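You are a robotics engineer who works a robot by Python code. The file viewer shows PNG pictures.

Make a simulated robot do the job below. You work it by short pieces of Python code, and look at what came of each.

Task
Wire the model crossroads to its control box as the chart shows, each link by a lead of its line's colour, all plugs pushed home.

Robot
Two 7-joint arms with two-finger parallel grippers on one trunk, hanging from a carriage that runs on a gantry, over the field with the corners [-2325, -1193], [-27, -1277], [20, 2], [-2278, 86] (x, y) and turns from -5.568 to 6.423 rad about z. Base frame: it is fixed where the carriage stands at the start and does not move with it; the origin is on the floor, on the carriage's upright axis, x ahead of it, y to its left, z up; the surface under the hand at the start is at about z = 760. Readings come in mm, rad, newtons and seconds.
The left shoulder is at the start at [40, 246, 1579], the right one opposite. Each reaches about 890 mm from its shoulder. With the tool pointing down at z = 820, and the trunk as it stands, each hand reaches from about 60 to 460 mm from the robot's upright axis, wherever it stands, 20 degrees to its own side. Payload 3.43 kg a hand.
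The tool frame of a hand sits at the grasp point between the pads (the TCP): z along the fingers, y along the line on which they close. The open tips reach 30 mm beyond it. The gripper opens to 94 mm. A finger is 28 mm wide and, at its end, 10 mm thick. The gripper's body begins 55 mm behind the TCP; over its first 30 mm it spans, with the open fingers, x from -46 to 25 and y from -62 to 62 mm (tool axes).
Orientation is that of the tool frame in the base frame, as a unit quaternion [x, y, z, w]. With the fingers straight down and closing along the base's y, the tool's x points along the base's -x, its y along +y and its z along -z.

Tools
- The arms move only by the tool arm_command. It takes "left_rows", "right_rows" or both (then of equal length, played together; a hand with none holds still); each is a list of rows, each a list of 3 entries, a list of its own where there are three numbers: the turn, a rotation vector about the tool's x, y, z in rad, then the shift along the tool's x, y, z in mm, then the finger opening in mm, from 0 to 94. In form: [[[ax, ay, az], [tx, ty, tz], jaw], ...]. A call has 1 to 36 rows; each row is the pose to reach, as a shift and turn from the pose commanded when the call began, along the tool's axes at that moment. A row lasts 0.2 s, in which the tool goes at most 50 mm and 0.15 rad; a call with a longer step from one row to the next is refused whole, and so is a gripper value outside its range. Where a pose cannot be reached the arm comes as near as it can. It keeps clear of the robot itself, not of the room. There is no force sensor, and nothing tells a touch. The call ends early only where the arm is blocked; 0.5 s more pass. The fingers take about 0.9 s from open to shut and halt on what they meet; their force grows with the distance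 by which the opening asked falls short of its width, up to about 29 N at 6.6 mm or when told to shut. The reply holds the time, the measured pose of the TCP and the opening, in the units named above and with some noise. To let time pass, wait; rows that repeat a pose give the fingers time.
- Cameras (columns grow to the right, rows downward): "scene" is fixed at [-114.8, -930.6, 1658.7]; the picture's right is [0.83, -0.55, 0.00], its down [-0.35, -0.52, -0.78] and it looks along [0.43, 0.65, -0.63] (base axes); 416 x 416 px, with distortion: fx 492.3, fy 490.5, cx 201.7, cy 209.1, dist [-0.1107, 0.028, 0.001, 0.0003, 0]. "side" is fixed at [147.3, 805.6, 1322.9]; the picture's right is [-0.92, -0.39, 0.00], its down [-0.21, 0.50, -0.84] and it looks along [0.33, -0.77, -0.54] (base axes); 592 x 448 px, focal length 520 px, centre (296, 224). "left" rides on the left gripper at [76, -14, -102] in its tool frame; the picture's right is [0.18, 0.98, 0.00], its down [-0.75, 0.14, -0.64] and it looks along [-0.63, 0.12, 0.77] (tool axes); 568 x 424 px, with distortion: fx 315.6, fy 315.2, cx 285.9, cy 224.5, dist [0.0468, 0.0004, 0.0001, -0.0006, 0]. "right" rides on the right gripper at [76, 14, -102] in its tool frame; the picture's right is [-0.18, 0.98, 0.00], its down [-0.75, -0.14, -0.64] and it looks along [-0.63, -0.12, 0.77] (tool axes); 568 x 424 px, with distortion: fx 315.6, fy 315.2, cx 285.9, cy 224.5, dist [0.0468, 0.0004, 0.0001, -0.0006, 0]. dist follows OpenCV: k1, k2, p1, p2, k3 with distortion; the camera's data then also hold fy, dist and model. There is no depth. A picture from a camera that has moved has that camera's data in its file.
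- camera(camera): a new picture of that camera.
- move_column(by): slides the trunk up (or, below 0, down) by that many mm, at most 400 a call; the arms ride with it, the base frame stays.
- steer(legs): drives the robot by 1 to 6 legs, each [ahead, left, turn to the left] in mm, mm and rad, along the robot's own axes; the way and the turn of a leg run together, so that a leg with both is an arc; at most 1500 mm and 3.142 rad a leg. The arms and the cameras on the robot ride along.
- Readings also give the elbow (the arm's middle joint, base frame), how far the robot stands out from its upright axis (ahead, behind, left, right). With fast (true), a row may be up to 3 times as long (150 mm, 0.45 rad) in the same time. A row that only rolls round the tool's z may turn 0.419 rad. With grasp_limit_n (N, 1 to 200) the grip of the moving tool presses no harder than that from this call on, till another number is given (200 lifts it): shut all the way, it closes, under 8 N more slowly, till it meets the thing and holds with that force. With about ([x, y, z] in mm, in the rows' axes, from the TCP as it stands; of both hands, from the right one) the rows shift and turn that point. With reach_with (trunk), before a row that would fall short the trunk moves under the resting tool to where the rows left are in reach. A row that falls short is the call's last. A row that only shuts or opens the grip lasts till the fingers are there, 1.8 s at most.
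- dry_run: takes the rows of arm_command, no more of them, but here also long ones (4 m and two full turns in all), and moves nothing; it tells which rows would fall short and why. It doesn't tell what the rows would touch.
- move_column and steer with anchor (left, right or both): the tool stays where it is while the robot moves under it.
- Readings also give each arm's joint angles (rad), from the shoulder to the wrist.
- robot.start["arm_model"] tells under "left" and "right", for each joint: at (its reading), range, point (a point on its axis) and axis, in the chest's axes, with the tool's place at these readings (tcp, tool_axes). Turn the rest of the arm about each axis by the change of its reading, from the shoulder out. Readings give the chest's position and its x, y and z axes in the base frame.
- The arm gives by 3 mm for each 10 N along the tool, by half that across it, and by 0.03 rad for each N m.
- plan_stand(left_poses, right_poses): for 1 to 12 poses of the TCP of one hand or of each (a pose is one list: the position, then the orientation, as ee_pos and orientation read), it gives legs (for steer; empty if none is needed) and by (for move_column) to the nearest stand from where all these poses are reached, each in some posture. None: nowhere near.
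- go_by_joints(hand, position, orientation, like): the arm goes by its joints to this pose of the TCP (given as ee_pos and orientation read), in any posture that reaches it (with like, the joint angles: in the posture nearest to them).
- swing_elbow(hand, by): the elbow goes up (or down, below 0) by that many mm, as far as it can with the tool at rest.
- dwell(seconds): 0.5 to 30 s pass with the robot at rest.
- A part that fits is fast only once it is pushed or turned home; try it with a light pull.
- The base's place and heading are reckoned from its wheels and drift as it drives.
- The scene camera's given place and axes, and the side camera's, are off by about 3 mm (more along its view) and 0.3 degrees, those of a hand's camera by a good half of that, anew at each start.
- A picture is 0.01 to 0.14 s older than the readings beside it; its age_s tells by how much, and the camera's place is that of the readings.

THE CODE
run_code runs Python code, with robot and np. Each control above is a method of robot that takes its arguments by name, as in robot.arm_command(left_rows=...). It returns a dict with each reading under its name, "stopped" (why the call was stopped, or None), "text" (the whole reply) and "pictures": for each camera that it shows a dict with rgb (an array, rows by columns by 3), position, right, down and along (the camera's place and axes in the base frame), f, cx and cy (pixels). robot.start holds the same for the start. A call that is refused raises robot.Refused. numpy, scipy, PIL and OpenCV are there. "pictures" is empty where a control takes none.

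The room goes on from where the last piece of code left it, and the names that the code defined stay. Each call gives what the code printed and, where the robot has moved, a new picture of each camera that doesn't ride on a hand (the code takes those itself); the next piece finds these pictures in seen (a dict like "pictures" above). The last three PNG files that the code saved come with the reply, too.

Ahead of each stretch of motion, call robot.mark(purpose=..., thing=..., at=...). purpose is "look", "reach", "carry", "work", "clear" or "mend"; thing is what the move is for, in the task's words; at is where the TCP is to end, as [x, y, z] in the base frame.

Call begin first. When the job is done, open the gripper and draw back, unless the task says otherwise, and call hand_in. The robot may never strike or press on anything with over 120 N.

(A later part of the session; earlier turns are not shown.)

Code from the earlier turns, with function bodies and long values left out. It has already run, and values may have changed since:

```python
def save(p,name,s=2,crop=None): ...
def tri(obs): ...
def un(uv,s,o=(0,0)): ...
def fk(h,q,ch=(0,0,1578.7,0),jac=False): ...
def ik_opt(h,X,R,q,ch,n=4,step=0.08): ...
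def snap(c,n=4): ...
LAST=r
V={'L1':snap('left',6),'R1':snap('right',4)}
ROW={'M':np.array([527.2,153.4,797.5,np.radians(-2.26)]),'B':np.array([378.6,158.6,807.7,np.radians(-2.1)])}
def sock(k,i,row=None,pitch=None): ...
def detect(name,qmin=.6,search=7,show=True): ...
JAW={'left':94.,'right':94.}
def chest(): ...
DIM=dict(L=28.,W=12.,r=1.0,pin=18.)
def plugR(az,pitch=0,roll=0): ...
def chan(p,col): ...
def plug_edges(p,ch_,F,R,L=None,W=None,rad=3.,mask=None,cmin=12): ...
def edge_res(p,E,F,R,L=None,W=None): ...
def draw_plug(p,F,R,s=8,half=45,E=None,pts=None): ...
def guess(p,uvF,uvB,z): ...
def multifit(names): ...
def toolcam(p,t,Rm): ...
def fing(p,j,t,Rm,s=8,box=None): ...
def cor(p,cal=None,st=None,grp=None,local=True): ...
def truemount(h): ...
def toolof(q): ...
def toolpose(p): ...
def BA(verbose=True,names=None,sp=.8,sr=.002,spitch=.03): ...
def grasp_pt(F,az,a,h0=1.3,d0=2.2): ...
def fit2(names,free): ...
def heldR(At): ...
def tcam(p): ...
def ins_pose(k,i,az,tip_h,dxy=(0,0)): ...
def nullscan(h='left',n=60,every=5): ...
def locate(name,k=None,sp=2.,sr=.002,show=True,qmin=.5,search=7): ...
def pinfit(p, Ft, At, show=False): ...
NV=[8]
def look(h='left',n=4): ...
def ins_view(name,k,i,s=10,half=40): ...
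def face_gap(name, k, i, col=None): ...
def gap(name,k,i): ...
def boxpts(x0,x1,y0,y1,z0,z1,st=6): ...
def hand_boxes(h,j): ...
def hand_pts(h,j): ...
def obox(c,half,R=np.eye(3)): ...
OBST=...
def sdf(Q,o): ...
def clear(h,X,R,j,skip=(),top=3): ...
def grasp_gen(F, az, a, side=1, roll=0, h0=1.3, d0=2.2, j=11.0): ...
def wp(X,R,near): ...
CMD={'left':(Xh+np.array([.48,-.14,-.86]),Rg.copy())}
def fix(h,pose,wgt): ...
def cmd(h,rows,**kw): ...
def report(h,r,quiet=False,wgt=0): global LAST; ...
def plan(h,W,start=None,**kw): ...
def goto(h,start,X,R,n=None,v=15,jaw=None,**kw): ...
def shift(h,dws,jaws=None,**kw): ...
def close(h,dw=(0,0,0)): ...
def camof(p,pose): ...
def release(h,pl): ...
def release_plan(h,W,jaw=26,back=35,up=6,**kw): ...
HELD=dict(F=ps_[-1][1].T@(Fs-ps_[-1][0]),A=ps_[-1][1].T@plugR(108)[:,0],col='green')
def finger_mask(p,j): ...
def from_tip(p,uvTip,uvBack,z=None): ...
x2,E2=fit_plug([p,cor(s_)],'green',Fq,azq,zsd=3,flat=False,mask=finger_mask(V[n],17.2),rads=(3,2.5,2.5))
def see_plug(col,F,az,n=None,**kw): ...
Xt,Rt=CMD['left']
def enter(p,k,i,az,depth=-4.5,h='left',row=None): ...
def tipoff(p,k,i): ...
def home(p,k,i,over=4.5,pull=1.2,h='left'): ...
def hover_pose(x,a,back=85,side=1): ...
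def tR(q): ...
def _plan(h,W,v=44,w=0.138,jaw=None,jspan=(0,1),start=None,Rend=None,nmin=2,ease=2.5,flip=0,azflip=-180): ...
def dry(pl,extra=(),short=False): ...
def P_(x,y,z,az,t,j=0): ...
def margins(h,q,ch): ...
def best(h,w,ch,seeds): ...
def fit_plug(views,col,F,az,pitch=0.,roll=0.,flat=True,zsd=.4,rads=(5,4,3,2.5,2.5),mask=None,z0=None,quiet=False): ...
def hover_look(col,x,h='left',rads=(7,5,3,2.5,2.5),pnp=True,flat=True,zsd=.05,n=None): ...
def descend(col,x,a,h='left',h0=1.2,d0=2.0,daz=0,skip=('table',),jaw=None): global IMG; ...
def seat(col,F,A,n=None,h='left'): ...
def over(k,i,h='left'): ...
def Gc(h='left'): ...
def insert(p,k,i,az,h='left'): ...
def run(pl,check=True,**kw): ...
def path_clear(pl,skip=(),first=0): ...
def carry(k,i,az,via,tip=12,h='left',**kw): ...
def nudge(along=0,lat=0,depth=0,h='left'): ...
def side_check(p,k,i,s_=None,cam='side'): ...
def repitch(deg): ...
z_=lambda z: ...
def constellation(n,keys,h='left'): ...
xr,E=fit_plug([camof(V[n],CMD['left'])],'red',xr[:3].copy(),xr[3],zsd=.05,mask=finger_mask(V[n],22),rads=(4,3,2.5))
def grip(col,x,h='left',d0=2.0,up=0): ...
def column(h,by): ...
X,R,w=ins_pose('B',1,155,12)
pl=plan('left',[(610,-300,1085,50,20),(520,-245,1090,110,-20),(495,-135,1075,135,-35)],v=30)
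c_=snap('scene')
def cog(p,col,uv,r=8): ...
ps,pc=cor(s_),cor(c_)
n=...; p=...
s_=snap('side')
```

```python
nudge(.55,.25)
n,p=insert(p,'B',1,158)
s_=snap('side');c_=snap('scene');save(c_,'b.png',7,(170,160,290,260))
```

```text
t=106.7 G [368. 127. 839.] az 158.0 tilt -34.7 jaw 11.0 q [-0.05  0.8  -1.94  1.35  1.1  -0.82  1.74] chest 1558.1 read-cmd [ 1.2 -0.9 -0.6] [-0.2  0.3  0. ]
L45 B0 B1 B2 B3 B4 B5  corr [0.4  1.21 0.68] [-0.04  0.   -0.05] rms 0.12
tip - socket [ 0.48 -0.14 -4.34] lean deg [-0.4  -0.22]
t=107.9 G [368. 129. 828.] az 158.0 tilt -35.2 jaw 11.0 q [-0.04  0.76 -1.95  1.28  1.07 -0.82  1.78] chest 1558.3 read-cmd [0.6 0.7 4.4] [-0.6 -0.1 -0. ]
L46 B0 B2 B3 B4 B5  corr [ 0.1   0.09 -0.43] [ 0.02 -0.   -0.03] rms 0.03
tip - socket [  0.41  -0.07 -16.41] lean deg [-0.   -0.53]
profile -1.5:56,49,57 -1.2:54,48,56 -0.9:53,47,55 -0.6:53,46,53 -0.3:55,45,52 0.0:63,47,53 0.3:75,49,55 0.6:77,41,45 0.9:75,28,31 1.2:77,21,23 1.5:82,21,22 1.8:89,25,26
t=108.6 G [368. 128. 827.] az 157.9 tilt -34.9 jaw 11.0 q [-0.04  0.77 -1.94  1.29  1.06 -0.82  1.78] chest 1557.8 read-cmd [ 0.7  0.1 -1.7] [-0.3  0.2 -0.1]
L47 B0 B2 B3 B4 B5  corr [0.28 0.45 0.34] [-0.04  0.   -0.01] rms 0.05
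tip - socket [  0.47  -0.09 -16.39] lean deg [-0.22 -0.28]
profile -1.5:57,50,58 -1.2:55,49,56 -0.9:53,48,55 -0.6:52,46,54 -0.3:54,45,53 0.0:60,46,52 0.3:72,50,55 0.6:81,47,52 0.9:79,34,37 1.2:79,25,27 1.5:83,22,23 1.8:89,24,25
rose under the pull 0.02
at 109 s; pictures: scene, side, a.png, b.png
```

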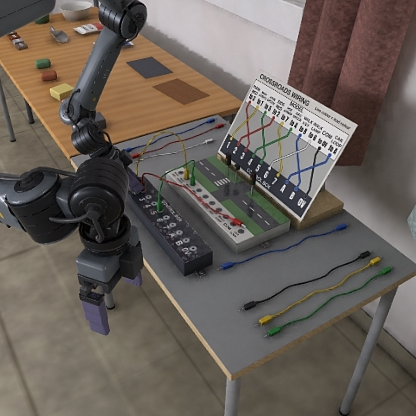

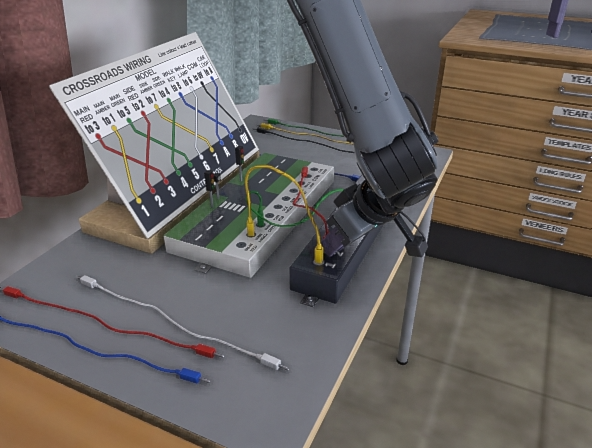

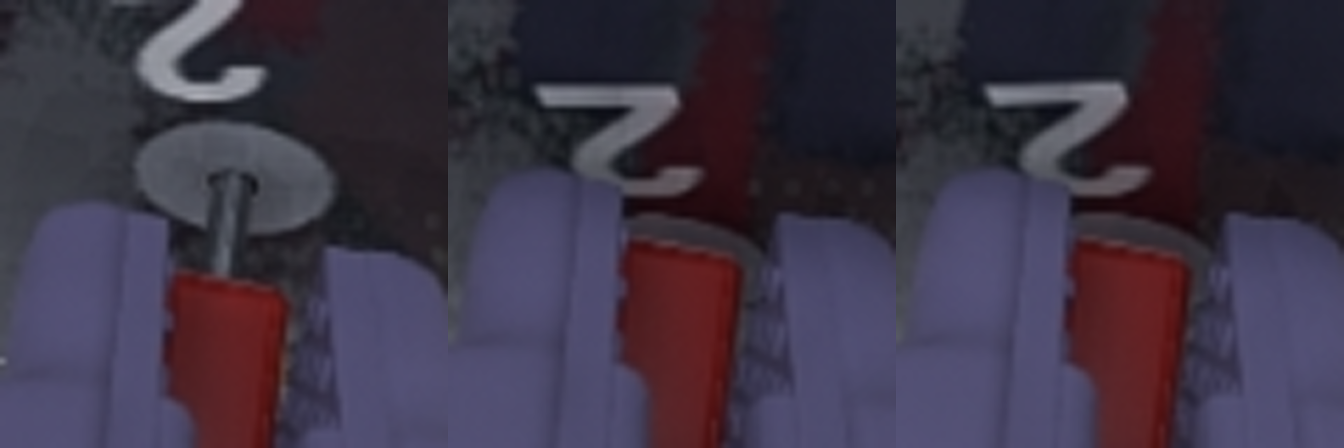

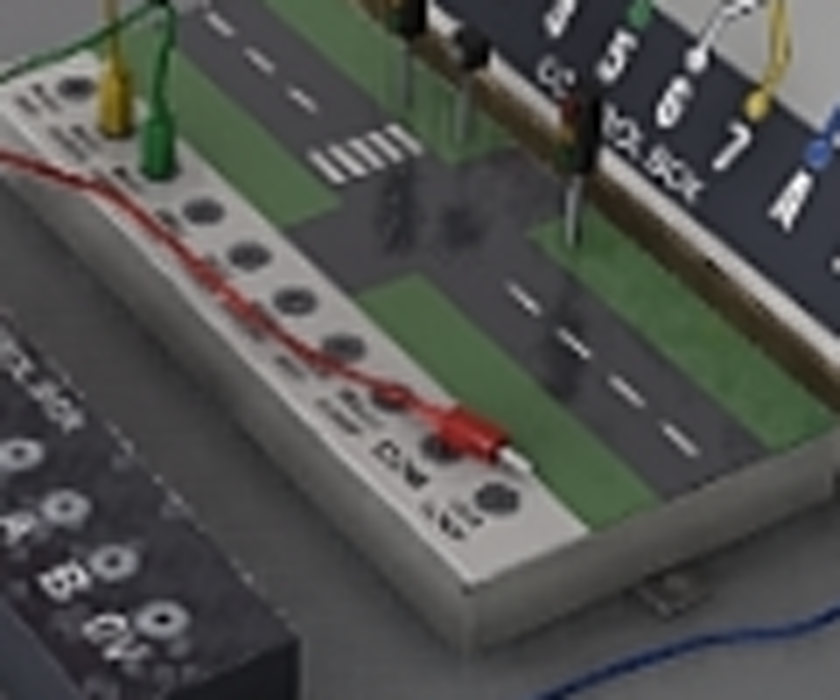

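```python
ZM=ROW['M'][2]+DIM['W']/2;ps,pc=cor(s_),cor(c_)
Fq,azq=guess(pc,un((497,447),7,(170,160)),un((445,422),7,(170,160)),ZM);xr,_=fit_plug([ps,pc],'red',Fq,azq,zsd=.05,rads=(3,2,2))
def preview(x,a,k,i,azs,daz=0,j=19):
    Xg,Rg=grasp_gen(x[:3],x[3]+daz,a);H0=dict(HELD);HELD.update(F=Rg.T@(x[:3]-Xg),A=Rg.T@plugR(x[3]+daz)[:,0]);out={}
    for az in azs:
        X,R,w=ins_pose(k,i,az,-16);print(' insert az',az,clear('left',X,R,j,skip=('model','box')));out[az]=(X-[0,0,5],R,0)
    HELD.update(H0);return out
a=52;dz=90;Xg,Rg=grasp_gen(xr[:3],xr[3],a);Xh,Rh=hover_pose(xr,a-8,back=65);print(clear('left',Xg,Rg,24,skip=('model',)))
I=preview(xr,a,'M',3,(-45,-35,-25,-15,0))
pl=release_plan('left',[(350,100,975,135,-20),(440,0,1000,40,10),wp(Xh+[0,0,dz],Rh,-60)],back=32,up=12,jaw=20);path_clear(pl,skip=('B1',),first=1)
up_=lambda t,dz:(t[0]+[0,0,dz],t[1],0)
dry(pl,[(Xg+[0,0,dz],Rg,24),P_(540,-90,880+dz,-55,10),P_(540,30,870+dz,-30,-38),up_(I[-25],dz)])
```

```text
red F [ 529.66 -149.82  804.67] az/pitch/roll [-70.92  -0.     0.  ] bias 0.08 rms 0.20 [9, 14]
[(41.2, 'table'), (52.5, 'box'), (53.7, 'B4c')]
 insert az -45 [(-5.8, 'post3'), (13.7, 'M2'), (18.8, 'M2c')]
 insert az -35 [(8.2, 'post3'), (12.2, 'M2'), (14.5, 'post1')]
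 insert az -25 [(3.0, 'post1'), (11.3, 'M2'), (16.1, 'M2c')]
 insert az -15 [(4.9, 'post1'), (10.9, 'M2'), (15.1, 'M2c')]
 insert az 0 [(11.2, 'M2c'), (11.4, 'M2'), (12.0, 'post1')]
clearance [(14.4, 'B0c', 1), (18.2, 'B0', 1), (35.2, 'box', 1), (128.3, 'B4c', 4)]
35 rows: short: row 26, 27, 28, 29, 30, 31, 32, 33, 34, 35 (row 26: the arm would meet the robot's body; short by 0.0 mm and 0.244 rad; another posture of the arm reaches the last pose)
at 109 s; pictures: scene, side
```

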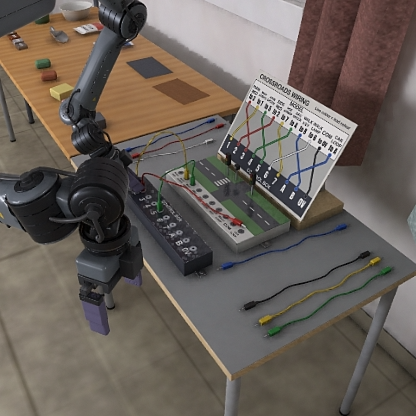

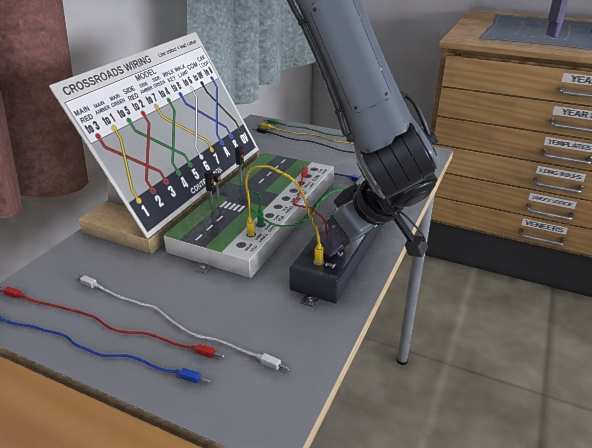

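```python
a=58;Xg,Rg=grasp_gen(xr[:3],xr[3],a);print(clear('left',Xg,Rg,24,skip=('model',)));I=preview(xr,a,'M',3,(-40,-30,-20,0))
Xh,Rh=hover_pose(xr,a-12,back=60)
for dz in (0,70):
  for via in ([(350,100,975,135,-20),(470,-40,980,40,15)],[(360,80,975,140,-15),(480,-60,970,60,-5),(530,-90,950+dz*.5,-10,25)]):
    pl=release_plan('left',via+[wp(Xh+[0,0,dz],Rh,-60)],back=32,up=12,jaw=20)
    dry(pl,[(Xg+[0,0,dz],Rg,24),P_(540,-90,880+dz,-55,10),P_(540,30,870+70,-30,-32),up_(I[-30],70)])
ch=chest();q=np.array(LAST['left_joint angles'])
for Xp,Rq,_ in pl['poses'][::3]+[(Xg+[0,0,dz],Rg,24)]:
    q,e=ik_opt('left',Xp,Rq,q,ch,n=6,step=.1);m=margins('left',q,ch);print(q,'%.2f/%d'%(m.min(),m.argmin()),fk('left',q,ch)[2][3].round())
```

```text
[(40.1, 'M2c'), (41.2, 'table'), (42.8, 'B4c')]
 insert az -40 [(-0.3, 'post3'), (12.8, 'M2'), (18.9, 'M2c')]
 insert az -30 [(9.5, 'post1'), (11.7, 'M2'), (17.2, 'M2c')]
 insert az -20 [(11.0, 'M2'), (11.2, 'post1'), (15.9, 'M2c')]
 insert az 0 [(9.7, 'M2c'), (11.4, 'M2'), (15.8, 'post1')]
35 rows: short: row 26, 27, 28, 29, 30, 31 (row 26: the arm would meet the robot's body; short by 1.0 mm and 0.192 rad; another posture of the arm reaches the last pose)
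36 rows: short: row 26, 27, 28, 29, 30, 31, 32, 33 (row 26: the arm would meet the robot's body; short by 0.0 mm and 0.122 rad; another posture of the arm reaches the last pose)
35 rows: short: row 26, 27, 28, 29, 30, 31, 32, 33, 34 (row 26: the arm would meet the robot's body; short by 0.0 mm and 0.192 rad; another posture of the arm reaches the last pose)
36 rows: short: row 26, 27, 28, 29, 30, 31, 32, 33, 34 (row 26: the arm would meet the robot's body; short by 0.0 mm and 0.157 rad; another posture of the arm reaches the last pose)
[-0.31  0.78 -1.51  1.35  1.03 -0.64  1.54] 0.43/4 [ 372.  252. 1308.]
[-0.41  1.09 -1.4   1.89  0.97 -0.71  1.31] 0.49/4 [ 434.  284. 1387.]
[-0.09  1.36 -1.47  2.13  0.31 -0.78  1.49] 0.38/3 [ 502.  253. 1457.]
[ 0.03  1.37 -1.29  2.08 -0.17 -0.66  1.39] 0.43/3 [ 513.  239. 1461.]
[ 0.26  1.33 -1.3   1.97 -0.48 -0.52  1.15] 0.54/3 [ 523.  216. 1452.]
[ 0.52  1.26 -1.42  1.85 -0.68 -0.41  0.84] 0.67/3 [ 535.  183. 1444.]
[ 0.8   1.17 -1.66  1.78 -0.81 -0.43  0.59] 0.65/4 [ 549.  141. 1445.]
[ 0.87  1.1  -1.71  1.78 -0.91 -0.61  0.33] 0.55/4 [ 552.  116. 1439.]
[ 0.66  1.12 -1.51  1.84 -0.82 -0.9  -0.13] 0.65/4 [ 539.  140. 1421.]
[ 0.31  1.2  -1.34  1.92 -0.12 -0.98 -1.05] 0.60/3 [ 519.  194. 1417.]
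[ 0.06  1.19 -1.27  1.85  0.4  -0.69 -1.74] 0.67/3 [ 498.  222. 1406.]
[ 0.    1.17 -1.3   1.68  0.51 -0.27 -2.02] 0.83/3 [ 490.  227. 1398.]
[-0.05  0.84 -1.15  1.19  0.6   0.15 -2.13] 0.86/4 [ 430.  196. 1310.]
at 109 s; pictures: scene, side
```

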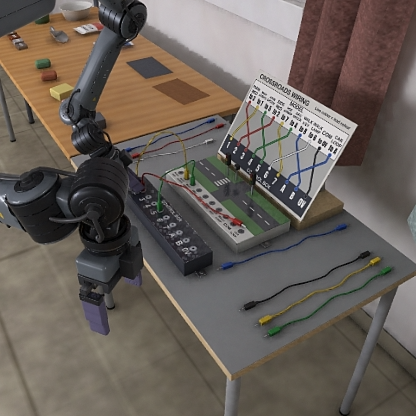

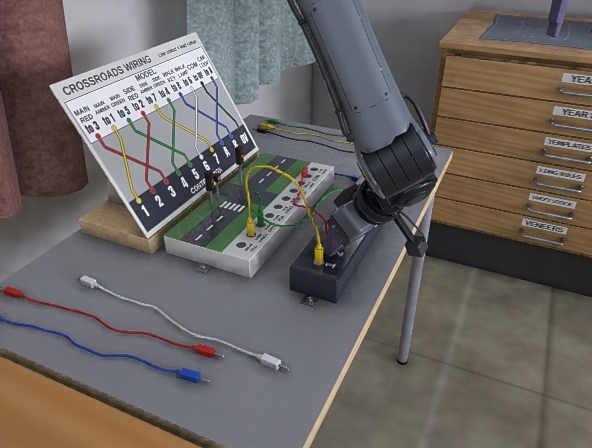

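```python
pl=release_plan('left',[(355,95,975,135,-20),(490,-50,965,20,22)],back=32,up=12,jaw=20);path_clear(pl,skip=('B1',),first=1)
robot.mark(purpose='reach',thing='red lead, second plug',at=[float(a) for a in Xg])
release('left',pl);print(LAST['left_elbow'],[l for l in LAST['text'].split('\n') if 'allow' in l])
n=look();p=locate(n,qmin=.7);print(toolof(p)[0]-CMD['left'][0]);fix('left',toolof(p),.6);save(V[n],'a.png',1.6)
for dz in (0,70):
    pl=plan('left',[wp(Xh+[0,0,dz],Rh,-60)]);dry(pl,[(Xg+[0,0,dz],Rg,24),P_(540,-90,880+dz,-55,10),P_(540,30,870+70,-30,-32),up_(I[-30],70)])
nullscan(n=30,every=4)
```

```text
clearance [(14.6, 'B0c', 1), (18.4, 'B0', 1), (35.4, 'box', 1), (114.2, 'B4c', 14)]
23 rows: every row is in reach
t=114.8 G [491. -50. 965.] az 20.1 tilt 21.8 jaw 19.6 q [ 0.92  1.   -1.92  1.85 -0.96 -0.89  0.57] chest 1558.4 read-cmd [ 1.3 -0.1  0.3] [-0.3  0.1  0.1]
[552.1, 87.6, 1420.3] ["left joints allow a turn about the tool's z of: [3.84, -5.934]"]
L48 M3 M4 M5 M6 M9 B2 B3 B5  corr [-1.37  0.43  0.16] [-0.02 -0.09  0.02] rms 0.05
[-0.21  0.38  0.47]
15 rows: every row is in reach
15 rows: every row is in reach
1 [ 0.86  1.02 -1.85  1.85 -0.97 -0.9   0.54] [ 547.98   95.67 1419.07] 0.49/4
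1 [ 0.63  1.05 -1.55  1.84 -1.01 -0.97  0.43] [ 534.23  125.71 1400.32] 0.45/4
1 [ 0.4   1.04 -1.25  1.84 -1.04 -1.03  0.32] [ 516.78  151.81 1381.91] 0.43/4
1 [ 0.18  1.01 -0.96  1.84 -1.05 -1.1   0.19] [ 494.42  176.03 1362.73] 0.41/4
1 [-0.03  0.94 -0.69  1.84 -1.03 -1.17  0.01] [ 465.29  199.1  1342.35] 0.43/4
1 [-0.2   0.85 -0.45  1.85 -0.95 -1.24 -0.22] [ 429.77  219.79 1322.77] 0.52/4
1 [-0.33  0.75 -0.3   1.87 -0.78 -1.3  -0.49] [ 394.25  235.75 1308.15] 0.51/7
1 [-0.41  0.67 -0.22  1.89 -0.55 -1.33 -0.79] [ 364.57  246.2  1299.01] 0.59/7
-1 [ 0.97  0.99 -2.    1.85 -0.95 -0.87  0.6 ] [ 553.44   78.22 1428.93] 0.52/4
-1 [ 1.17  0.89 -2.29  1.86 -0.88 -0.8   0.73] [ 560.25   36.21 1449.97] 0.28/2
-1 [ 1.33  0.74 -2.56  1.87 -0.78 -0.72  0.88] [ 557.59  -17.15 1471.72] 0.01/2
at 115 s; pictures: scene, side, a.png
```

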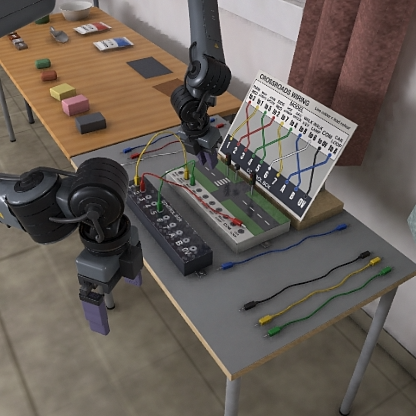

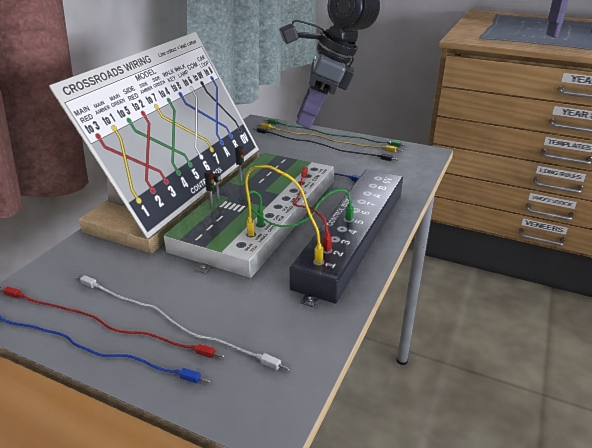

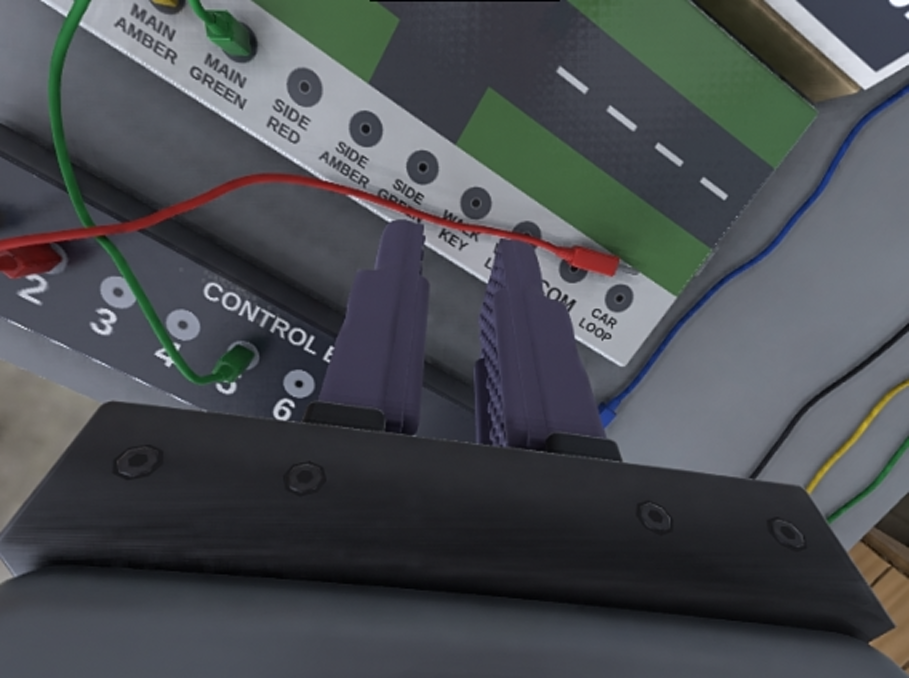

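```python
pA=cor(V[n]);xr,_=fit_plug([pA,cor(c_),cor(s_)],'red',xr[:3].copy(),xr[3],zsd=.05,rads=(5,3,2))
Xh,Rh=hover_pose(xr,a-10,back=55)
pl=plan('left',[wp(Xh+[0,0,75],Rh,-60)],jaw=24);run(pl);column('left',-75)
n,xr=hover_look('red',xr)
fit_plug([pA,camof(V[n],CMD['left'])],'red',xr[:3].copy(),xr[3],zsd=3,flat=False,rads=(3,2.5,2.5));
```

```text
red F [ 529.46 -151.84  804.67] az/pitch/roll [-74.5   0.   -0. ] bias -0.02 rms 0.24 [37, 14, 10]
15 rows: every row is in reach
t=118.4 G [513. -94. 940.] az -74.6 tilt 48.2 jaw 24.1 q [ 0.75  1.05 -2.39  1.53  0.87 -0.24 -1.8 ] chest 1559.6 read-cmd [-1.   0.4 -1.6] [-0.2 -0.  -0.1]
chest moved -72.4
t=119.9 G [514. -94. 866.] az -74.4 tilt 48.0 jaw 24.1 q [ 0.74  1.05 -2.38  1.52  0.87 -0.24 -1.79] chest 1487.2 read-cmd [0.5 0.1 0. ] [-0.  -0.   0.1]
L49 M9 B8 B9  corr [-0.85 -0.07  0.49] [-0.07 -0.02 -0.12] rms 0.06
pnp-cmd [-0.4   0.02  0.5 ]
red F [ 529.48 -152.01  804.67] az/pitch/roll [-74.91  -0.    -0.  ] bias -0.13 rms 0.26 [58]
red F [ 529.48 -152.2   804.51] az/pitch/roll [-74.82  -2.84  -1.49] bias 0.03 rms 0.25 [39, 59]
at 120 s; pictures: scene, side, a.png
```

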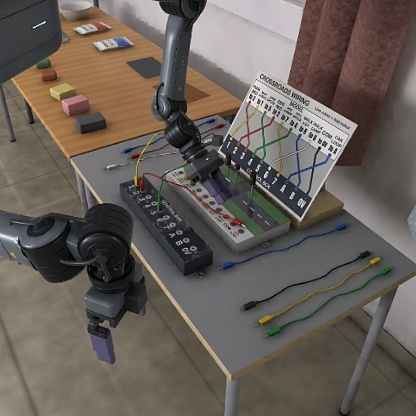

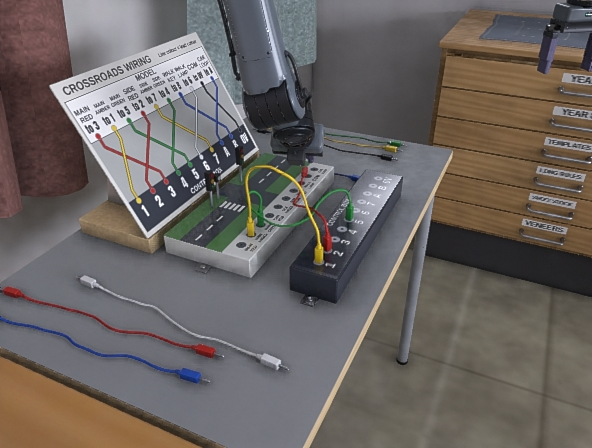

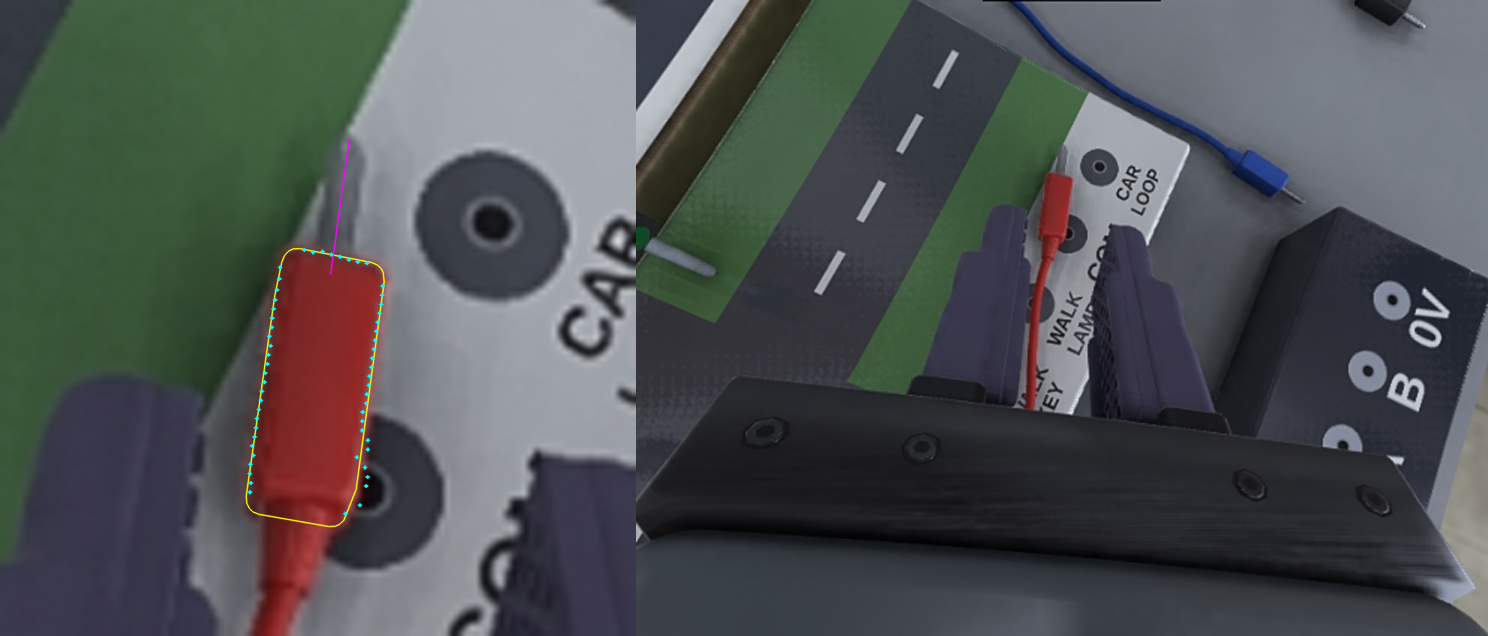

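```python
import inspect
s1=snap('scene',4);s2=snap('side',4);n=look()
save(s1['rgb'],'a.png',2.4);save(s2['rgb'],'b.png',2);save(V[n]['rgb'],'c.png',2)
print(Gc())
```

```text
[513.25 -94.12 866.42]
at 120 s; pictures: a.png, b.png, c.png
```

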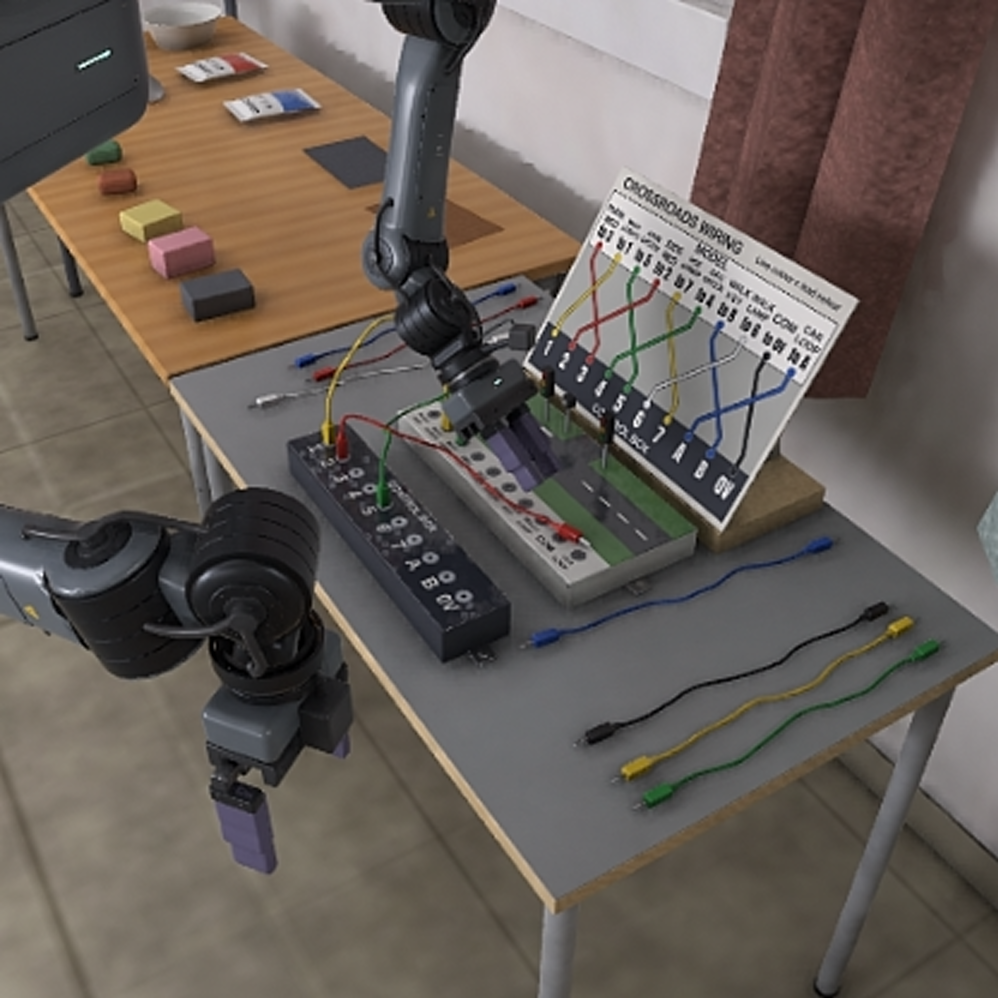

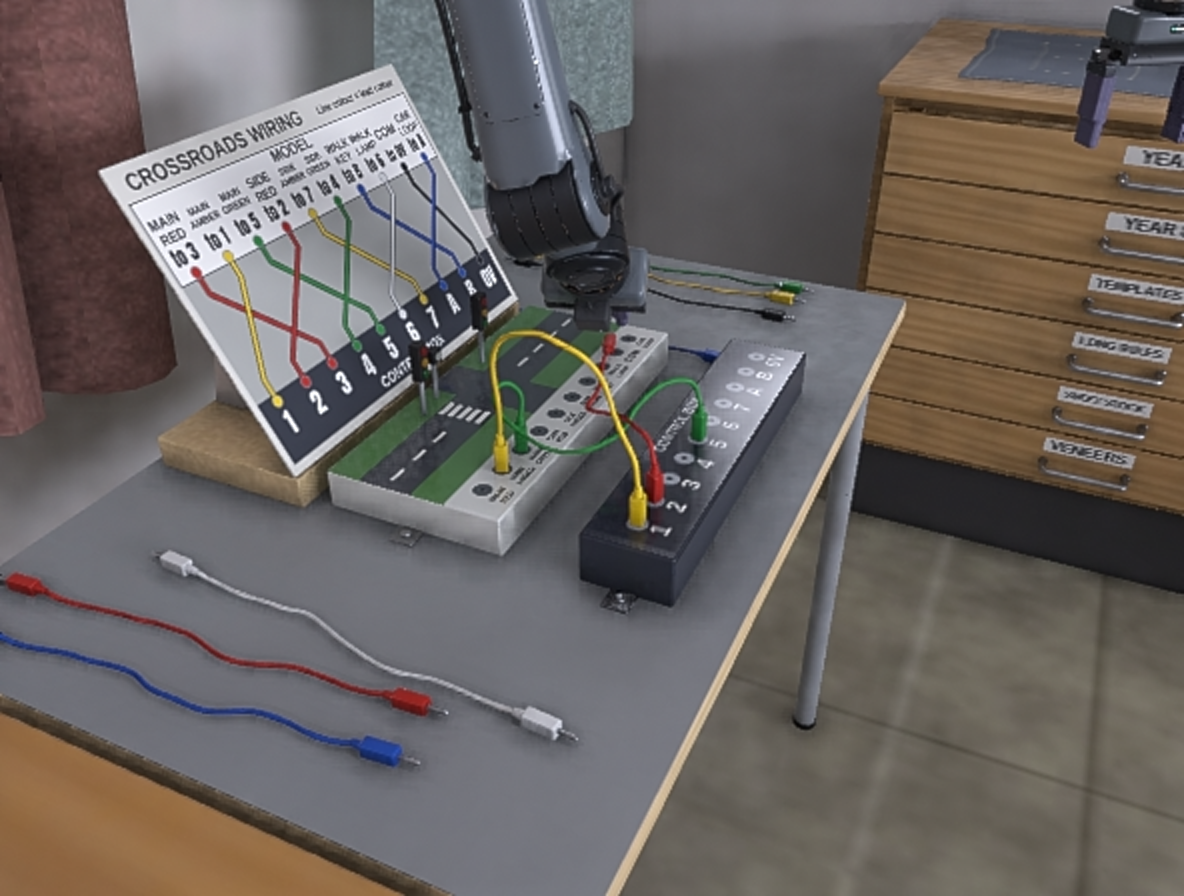

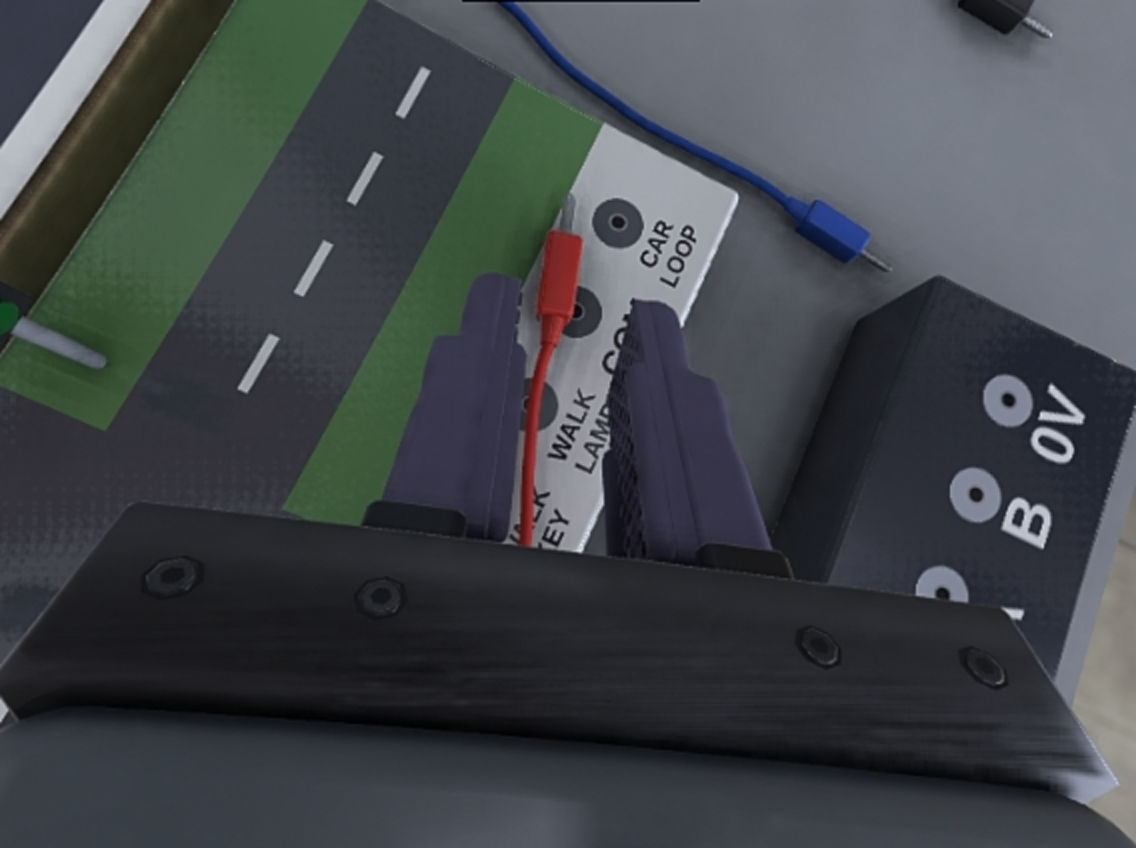

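```python
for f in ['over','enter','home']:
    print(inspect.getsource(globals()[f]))
Xg,Rg=grasp_gen(xr[:3],xr[3],58)
robot.mark(purpose='reach',thing='red lead, second plug',at=[float(a) for a in Xg])
xr=descend('red',xr,58,jaw=22,skip=('model',))
```

```text
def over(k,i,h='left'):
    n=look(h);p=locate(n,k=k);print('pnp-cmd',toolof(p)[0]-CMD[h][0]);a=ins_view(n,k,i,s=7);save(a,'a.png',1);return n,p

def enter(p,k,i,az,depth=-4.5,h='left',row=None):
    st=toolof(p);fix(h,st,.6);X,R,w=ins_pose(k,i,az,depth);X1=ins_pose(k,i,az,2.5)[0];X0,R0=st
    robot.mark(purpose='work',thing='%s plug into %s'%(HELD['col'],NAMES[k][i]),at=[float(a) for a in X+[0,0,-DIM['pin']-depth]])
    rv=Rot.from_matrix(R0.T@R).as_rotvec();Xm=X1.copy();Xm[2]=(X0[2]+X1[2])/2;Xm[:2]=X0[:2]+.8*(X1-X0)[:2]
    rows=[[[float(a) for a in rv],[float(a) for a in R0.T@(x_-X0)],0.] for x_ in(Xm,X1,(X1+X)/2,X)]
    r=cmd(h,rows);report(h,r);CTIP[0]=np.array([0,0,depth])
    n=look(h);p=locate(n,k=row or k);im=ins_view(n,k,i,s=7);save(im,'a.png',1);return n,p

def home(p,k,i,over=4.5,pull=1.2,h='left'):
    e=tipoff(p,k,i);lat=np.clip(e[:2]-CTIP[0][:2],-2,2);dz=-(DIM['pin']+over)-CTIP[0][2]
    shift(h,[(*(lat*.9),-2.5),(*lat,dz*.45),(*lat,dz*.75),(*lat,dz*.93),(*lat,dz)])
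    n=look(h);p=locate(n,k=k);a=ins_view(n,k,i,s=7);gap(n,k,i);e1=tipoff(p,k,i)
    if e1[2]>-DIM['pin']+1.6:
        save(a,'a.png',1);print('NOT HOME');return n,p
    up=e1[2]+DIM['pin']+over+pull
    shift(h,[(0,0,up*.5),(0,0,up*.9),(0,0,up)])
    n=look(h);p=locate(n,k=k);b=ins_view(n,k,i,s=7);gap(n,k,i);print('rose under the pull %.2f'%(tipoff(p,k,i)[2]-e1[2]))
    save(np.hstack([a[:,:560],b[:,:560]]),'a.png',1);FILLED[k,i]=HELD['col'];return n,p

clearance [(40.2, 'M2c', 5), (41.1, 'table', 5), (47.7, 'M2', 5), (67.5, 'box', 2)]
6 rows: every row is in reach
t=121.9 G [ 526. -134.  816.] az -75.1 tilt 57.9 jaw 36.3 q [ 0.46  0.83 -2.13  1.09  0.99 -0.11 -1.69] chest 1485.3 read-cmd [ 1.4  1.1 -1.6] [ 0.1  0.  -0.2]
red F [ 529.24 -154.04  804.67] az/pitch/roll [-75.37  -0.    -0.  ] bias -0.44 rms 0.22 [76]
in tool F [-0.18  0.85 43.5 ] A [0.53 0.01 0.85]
at 122 s; pictures: scene, side, a.png
```

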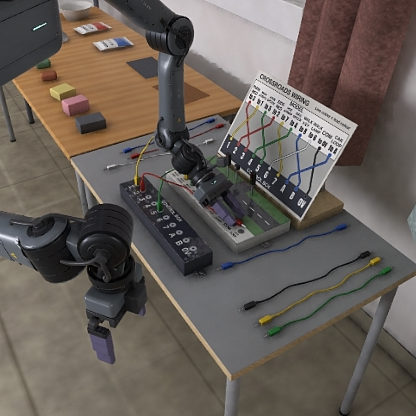

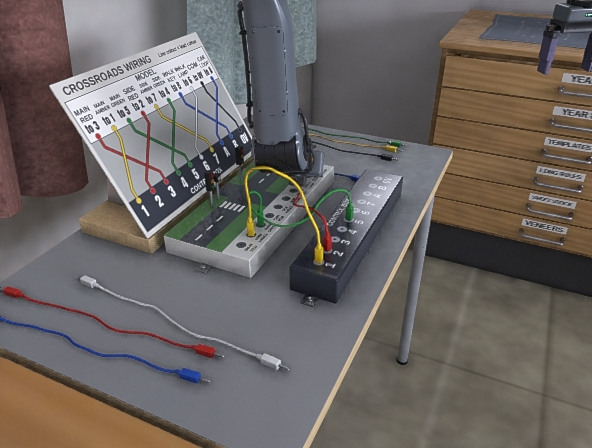

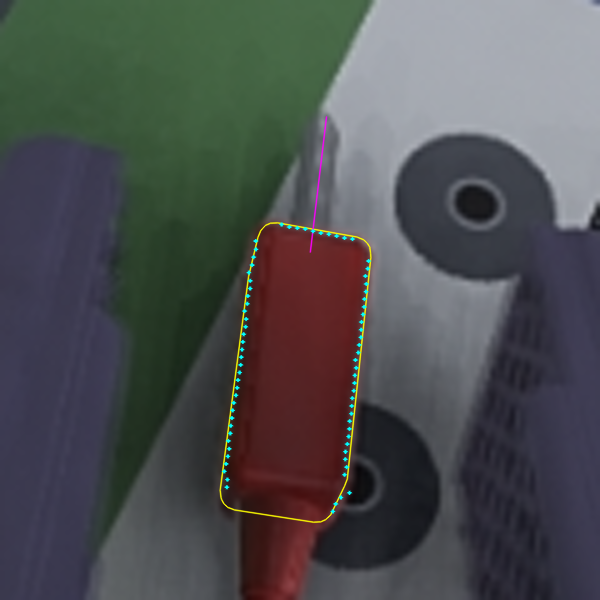

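```python
n=look();print(robot.camera(camera='left')['left_grip_width'])
L=detect(n,show=False,qmin=.6);print(L if len(str(L))<600 else len(L))
p=locate(n,qmin=.6);print('pnp-cmd',toolof(p)[0]-CMD['left'][0])
x2,E=fit_plug([p],'red',np.array(xr[:3]),xr[3],zsd=.05,mask=finger_mask(V[n],JAW['left']),rads=(6,4,3,2.5,2.5))
Xt,Rt=toolof(p);print('in tool',Rt.T@(x2[:3]-Xt));print('lowest tip z',min((Xt+Rt@[a,b,30])[2] for a in(-14,14) for b in(-15,15)))
Xt,Rt=CMD['left'];print('lowest tip z cmd',min((Xt+Rt@[a,b,30])[2] for a in(-14,14) for b in(-15,15)))
save(V[n]['rgb'],'c.png',2)
```

```text
Traceback (most recent call last):
  File "code93", line 1, in <module>
    n=look();print(robot.camera(camera='left')['left_grip_width'])
                   ~~~~~~~~~~~~~~~~~~~~~~~~~~~^^^^^^^^^^^^^^^^^^^
KeyError: 'left_grip_width'
at 122 s; pictures: none, as the robot has not moved
```

```python
L=detect(n,show=False,qmin=.6);print(L if len(str(L))<600 else len(L))
p=locate(n,qmin=.6);print('pnp-cmd',toolof(p)[0]-CMD['left'][0])
x2,E=fit_plug([p],'red',np.array(xr[:3]),xr[3],zsd=.05,mask=finger_mask(V[n],JAW['left']),rads=(6,4,3,2.5,2.5))
Xt,Rt=toolof(p);print('in tool',Rt.T@(x2[:3]-Xt));print('lowest tip z',min((Xt+Rt@[a,b,30])[2] for a in(-14,14) for b in(-15,15)))
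Xt,Rt=CMD['left'];print('lowest tip z cmd',min((Xt+Rt@[a,b,30])[2] for a in(-14,14) for b in(-15,15)))
save(V[n]['rgb'],'c.png',2)
```

```text
[('M', 9, array([317.66, 147.77]))]
L52 M9  corr [-1.43 -0.26  0.23] [-0.  0. -0.] rms 0.00
pnp-cmd [-0.03  0.74 -1.24]
red F [ 529.   -152.53  804.67] az/pitch/roll [-75.58  -0.    -0.  ] bias -0.53 rms 0.20 [78]
in tool [ 0.53  0.74 42.17]
lowest tip z 798.8203981032641
lowest tip z cmd 800.1024709240053
at 122 s; pictures: c.png
```

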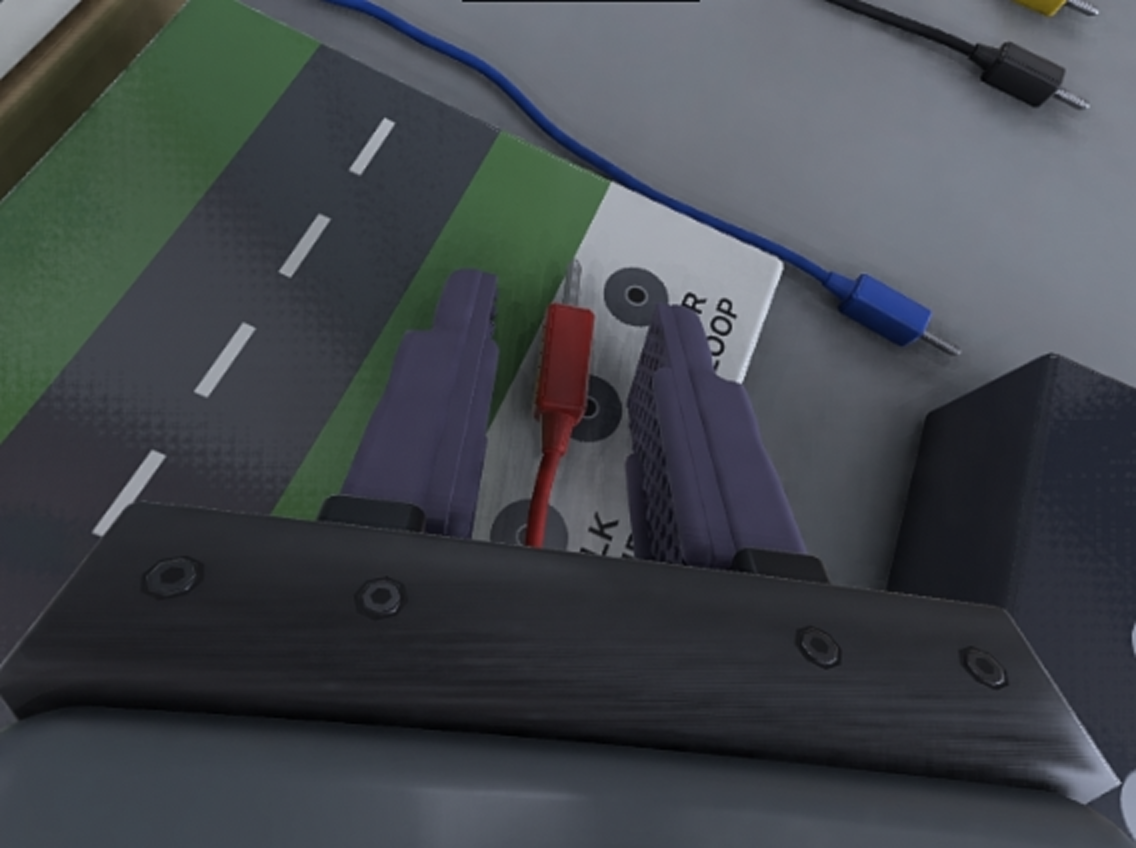

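```python
fix('left',toolof(p),.7)
p=camof(V[n],CMD['left']);xr,E=fit_plug([p],'red',np.array(x2[:3]),x2[3],zsd=.05,mask=finger_mask(V[n],36),rads=(4,3,2.5,2.5))
n=grip('red',xr,up=.9)
```

```text
red F [ 529.07 -152.97  804.67] az/pitch/roll [-75.49  -0.    -0.  ] bias -0.50 rms 0.20 [76]
t=122.8 G [ 525. -136.  817.] az -75.1 tilt 57.9 jaw 10.8 q [ 0.47  0.83 -2.13  1.1   0.99 -0.12 -1.7 ] chest 1485.3 read-cmd [ 0.8 -0.6  0.1] [ 0.   0.1 -0. ]
seat [ 0.31 -0.05 -0.  ] {'F': array([-1.02, -0.05, 42.14]), 'A': array([ 0.53, -0.  ,  0.85]), 'col': 'red'} tip corner behind face 2.3
at 123 s; pictures: scene, side, a.png
```

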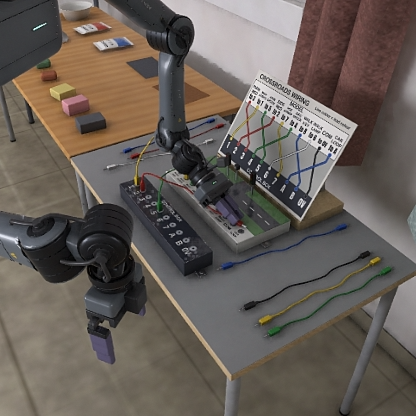

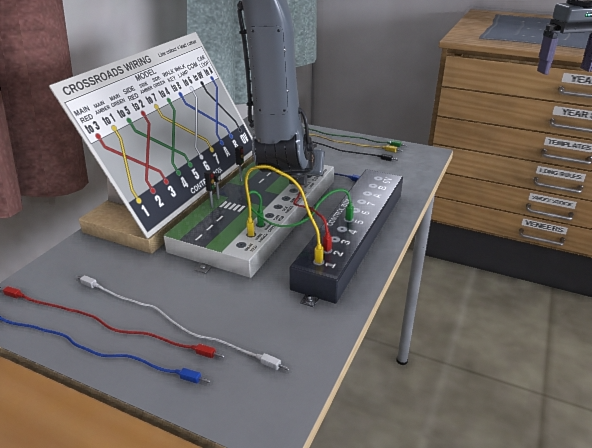

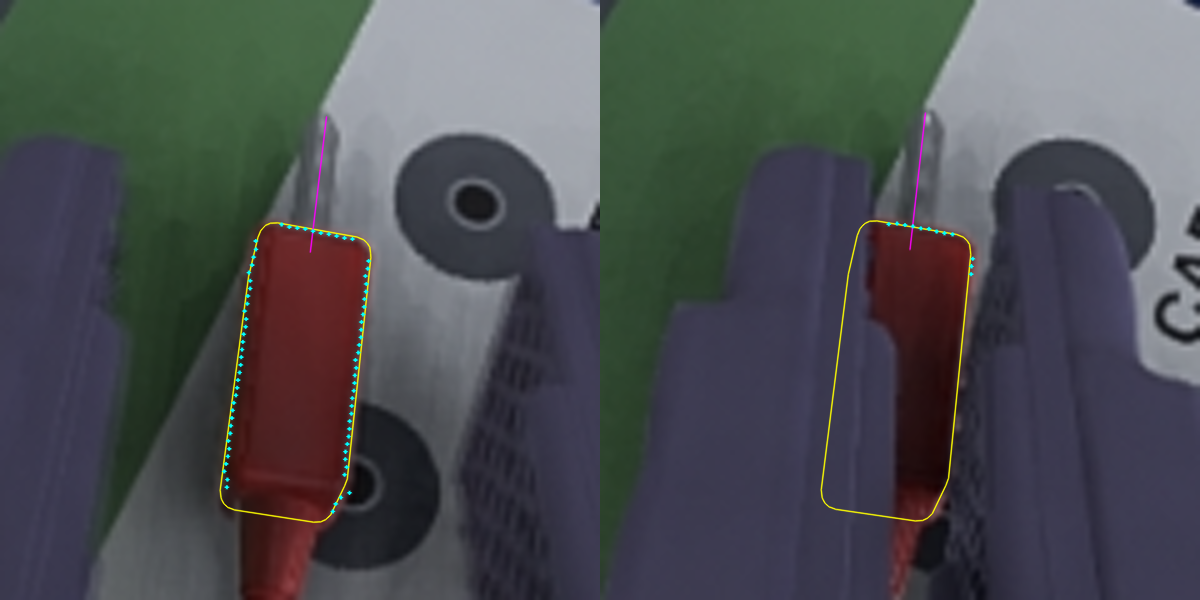

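```python
print(sock('M',3),sock('M',2),sock('M',4))
for az in (-35,-30,-25,-20,-10,0,10):
    X,R,w=ins_pose('M',3,az,-16);cam=X+R@[76,-14,-102];print(az,clear('left',X,R,19,skip=('model','box'),top=4),'cam',cam.round(),'G',np.round(w))
print(OBST.keys())
for az in (-25,-10):
    X,R,w=ins_pose('M',3,az,12)
    pl=plan('left',[(527,-132,850,-73,48),(535,-80,885,-55,10),(535,25,872,az-3,-28),w],Rend=R);path_clear(pl,first=1);dry(pl,[(X-[0,0,33],R,0)])
```

```text
[523.23  46.78 799.  ] [524.61  82.71 799.  ] [521.85  10.84 799.  ]
-35 [(10.8, 'post3'), (12.1, 'M2'), (14.4, 'post1'), (18.0, 'M2c')] cam [647. -23. 880.] G [534.  40. 817. -35. -32.]
-30 [(9.6, 'post1'), (11.6, 'M2'), (17.0, 'M2c'), (23.5, 'post3')] cam [653. -12. 880.] G [534.  40. 817. -30. -32.]
-25 [(9.9, 'post1'), (11.2, 'M2'), (16.3, 'M2c'), (19.1, 'post2')] cam [658.  -0. 880.] G [535.  41. 817. -25. -32.]
-20 [(11.0, 'M2'), (11.3, 'post1'), (15.8, 'M2c'), (18.0, 'post2')] cam [661.  11. 880.] G [535.  42. 817. -20. -32.]
-10 [(11.0, 'M2'), (13.6, 'M2c'), (17.3, 'post1'), (18.6, 'post2')] cam [665.  36. 880.] G [536.  45. 817. -10. -32.]
0 [(9.7, 'M2c'), (11.5, 'M2'), (15.7, 'post1'), (24.5, 'post2')] cam [665.  61. 880.] G [536.  47. 817.   0. -32.]
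10 [(7.4, 'M2c'), (9.7, 'M2'), (16.7, 'post1'), (34.1, 'post2')] cam [660.  85. 880.] G [536.  49. 817.  10. -32.]
dict_keys(['table', 'model', 'box', 'stand', 'chart', 'post1', 'post2', 'post3', 'wood'])
clearance [(19.0, 'M2c', 15), (22.1, 'M2', 15), (25.1, 'model', 1), (28.9, 'post1', 15)]
16 rows: every row is in reach
clearance [(19.0, 'M2c', 17), (19.7, 'M2', 17), (24.2, 'model', 1), (29.0, 'post1', 17)]
18 rows: every row is in reach
at 123 s; pictures: scene, side
```

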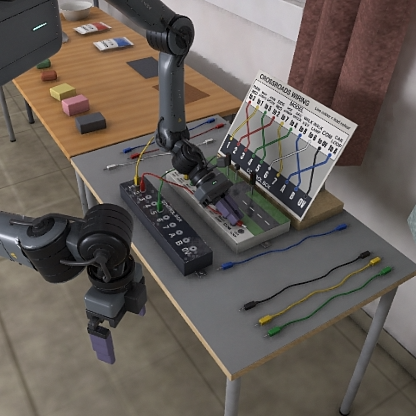

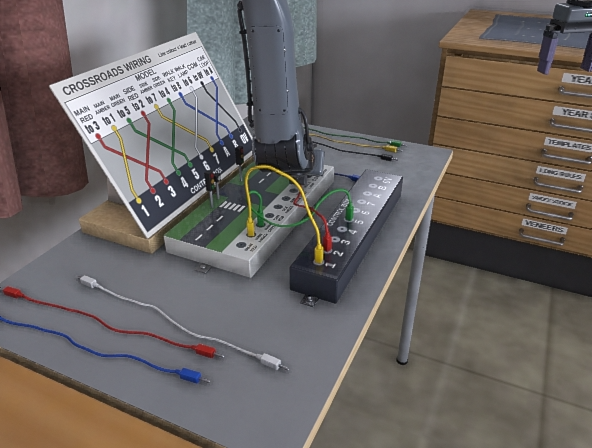

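```python
n,p=carry('M',3,-24,[(527,-132,850,-73,48),(535,-80,885,-55,10),(535,25,872,-27,-28)],v=40)
save(V[n]['rgb'],'c.png',2)
```

```text
at home [(10.1, 'post1'), (11.2, 'M2'), (16.2, 'M2c')]
clearance [(18.9, 'M2c', 15), (22.0, 'M2', 15), (25.3, 'model', 1), (29.0, 'post1', 15)]
16 rows: every row is in reach
t=126.5 G [533.  41. 845.] az -24.0 tilt -32.2 jaw 10.8 q [ 0.86  0.96 -1.92  1.04 -1.    0.43 -0.94] chest 1485.6 read-cmd [-1.8 -0.3 -0.5] [ 0.1  0.1 -0. ]
L54 M0 M1 M2 M3 M4 M5 M6  corr [-0.24  0.14  1.15] [0.01 0.   0.02] rms 0.13
pnp-cmd [-1.95 -0.18  0.65]
tip - socket [-2.17 -0.13 12.68] lean deg [-0.13  0.07]
at 126 s; pictures: scene, side, a.png, c.png
```

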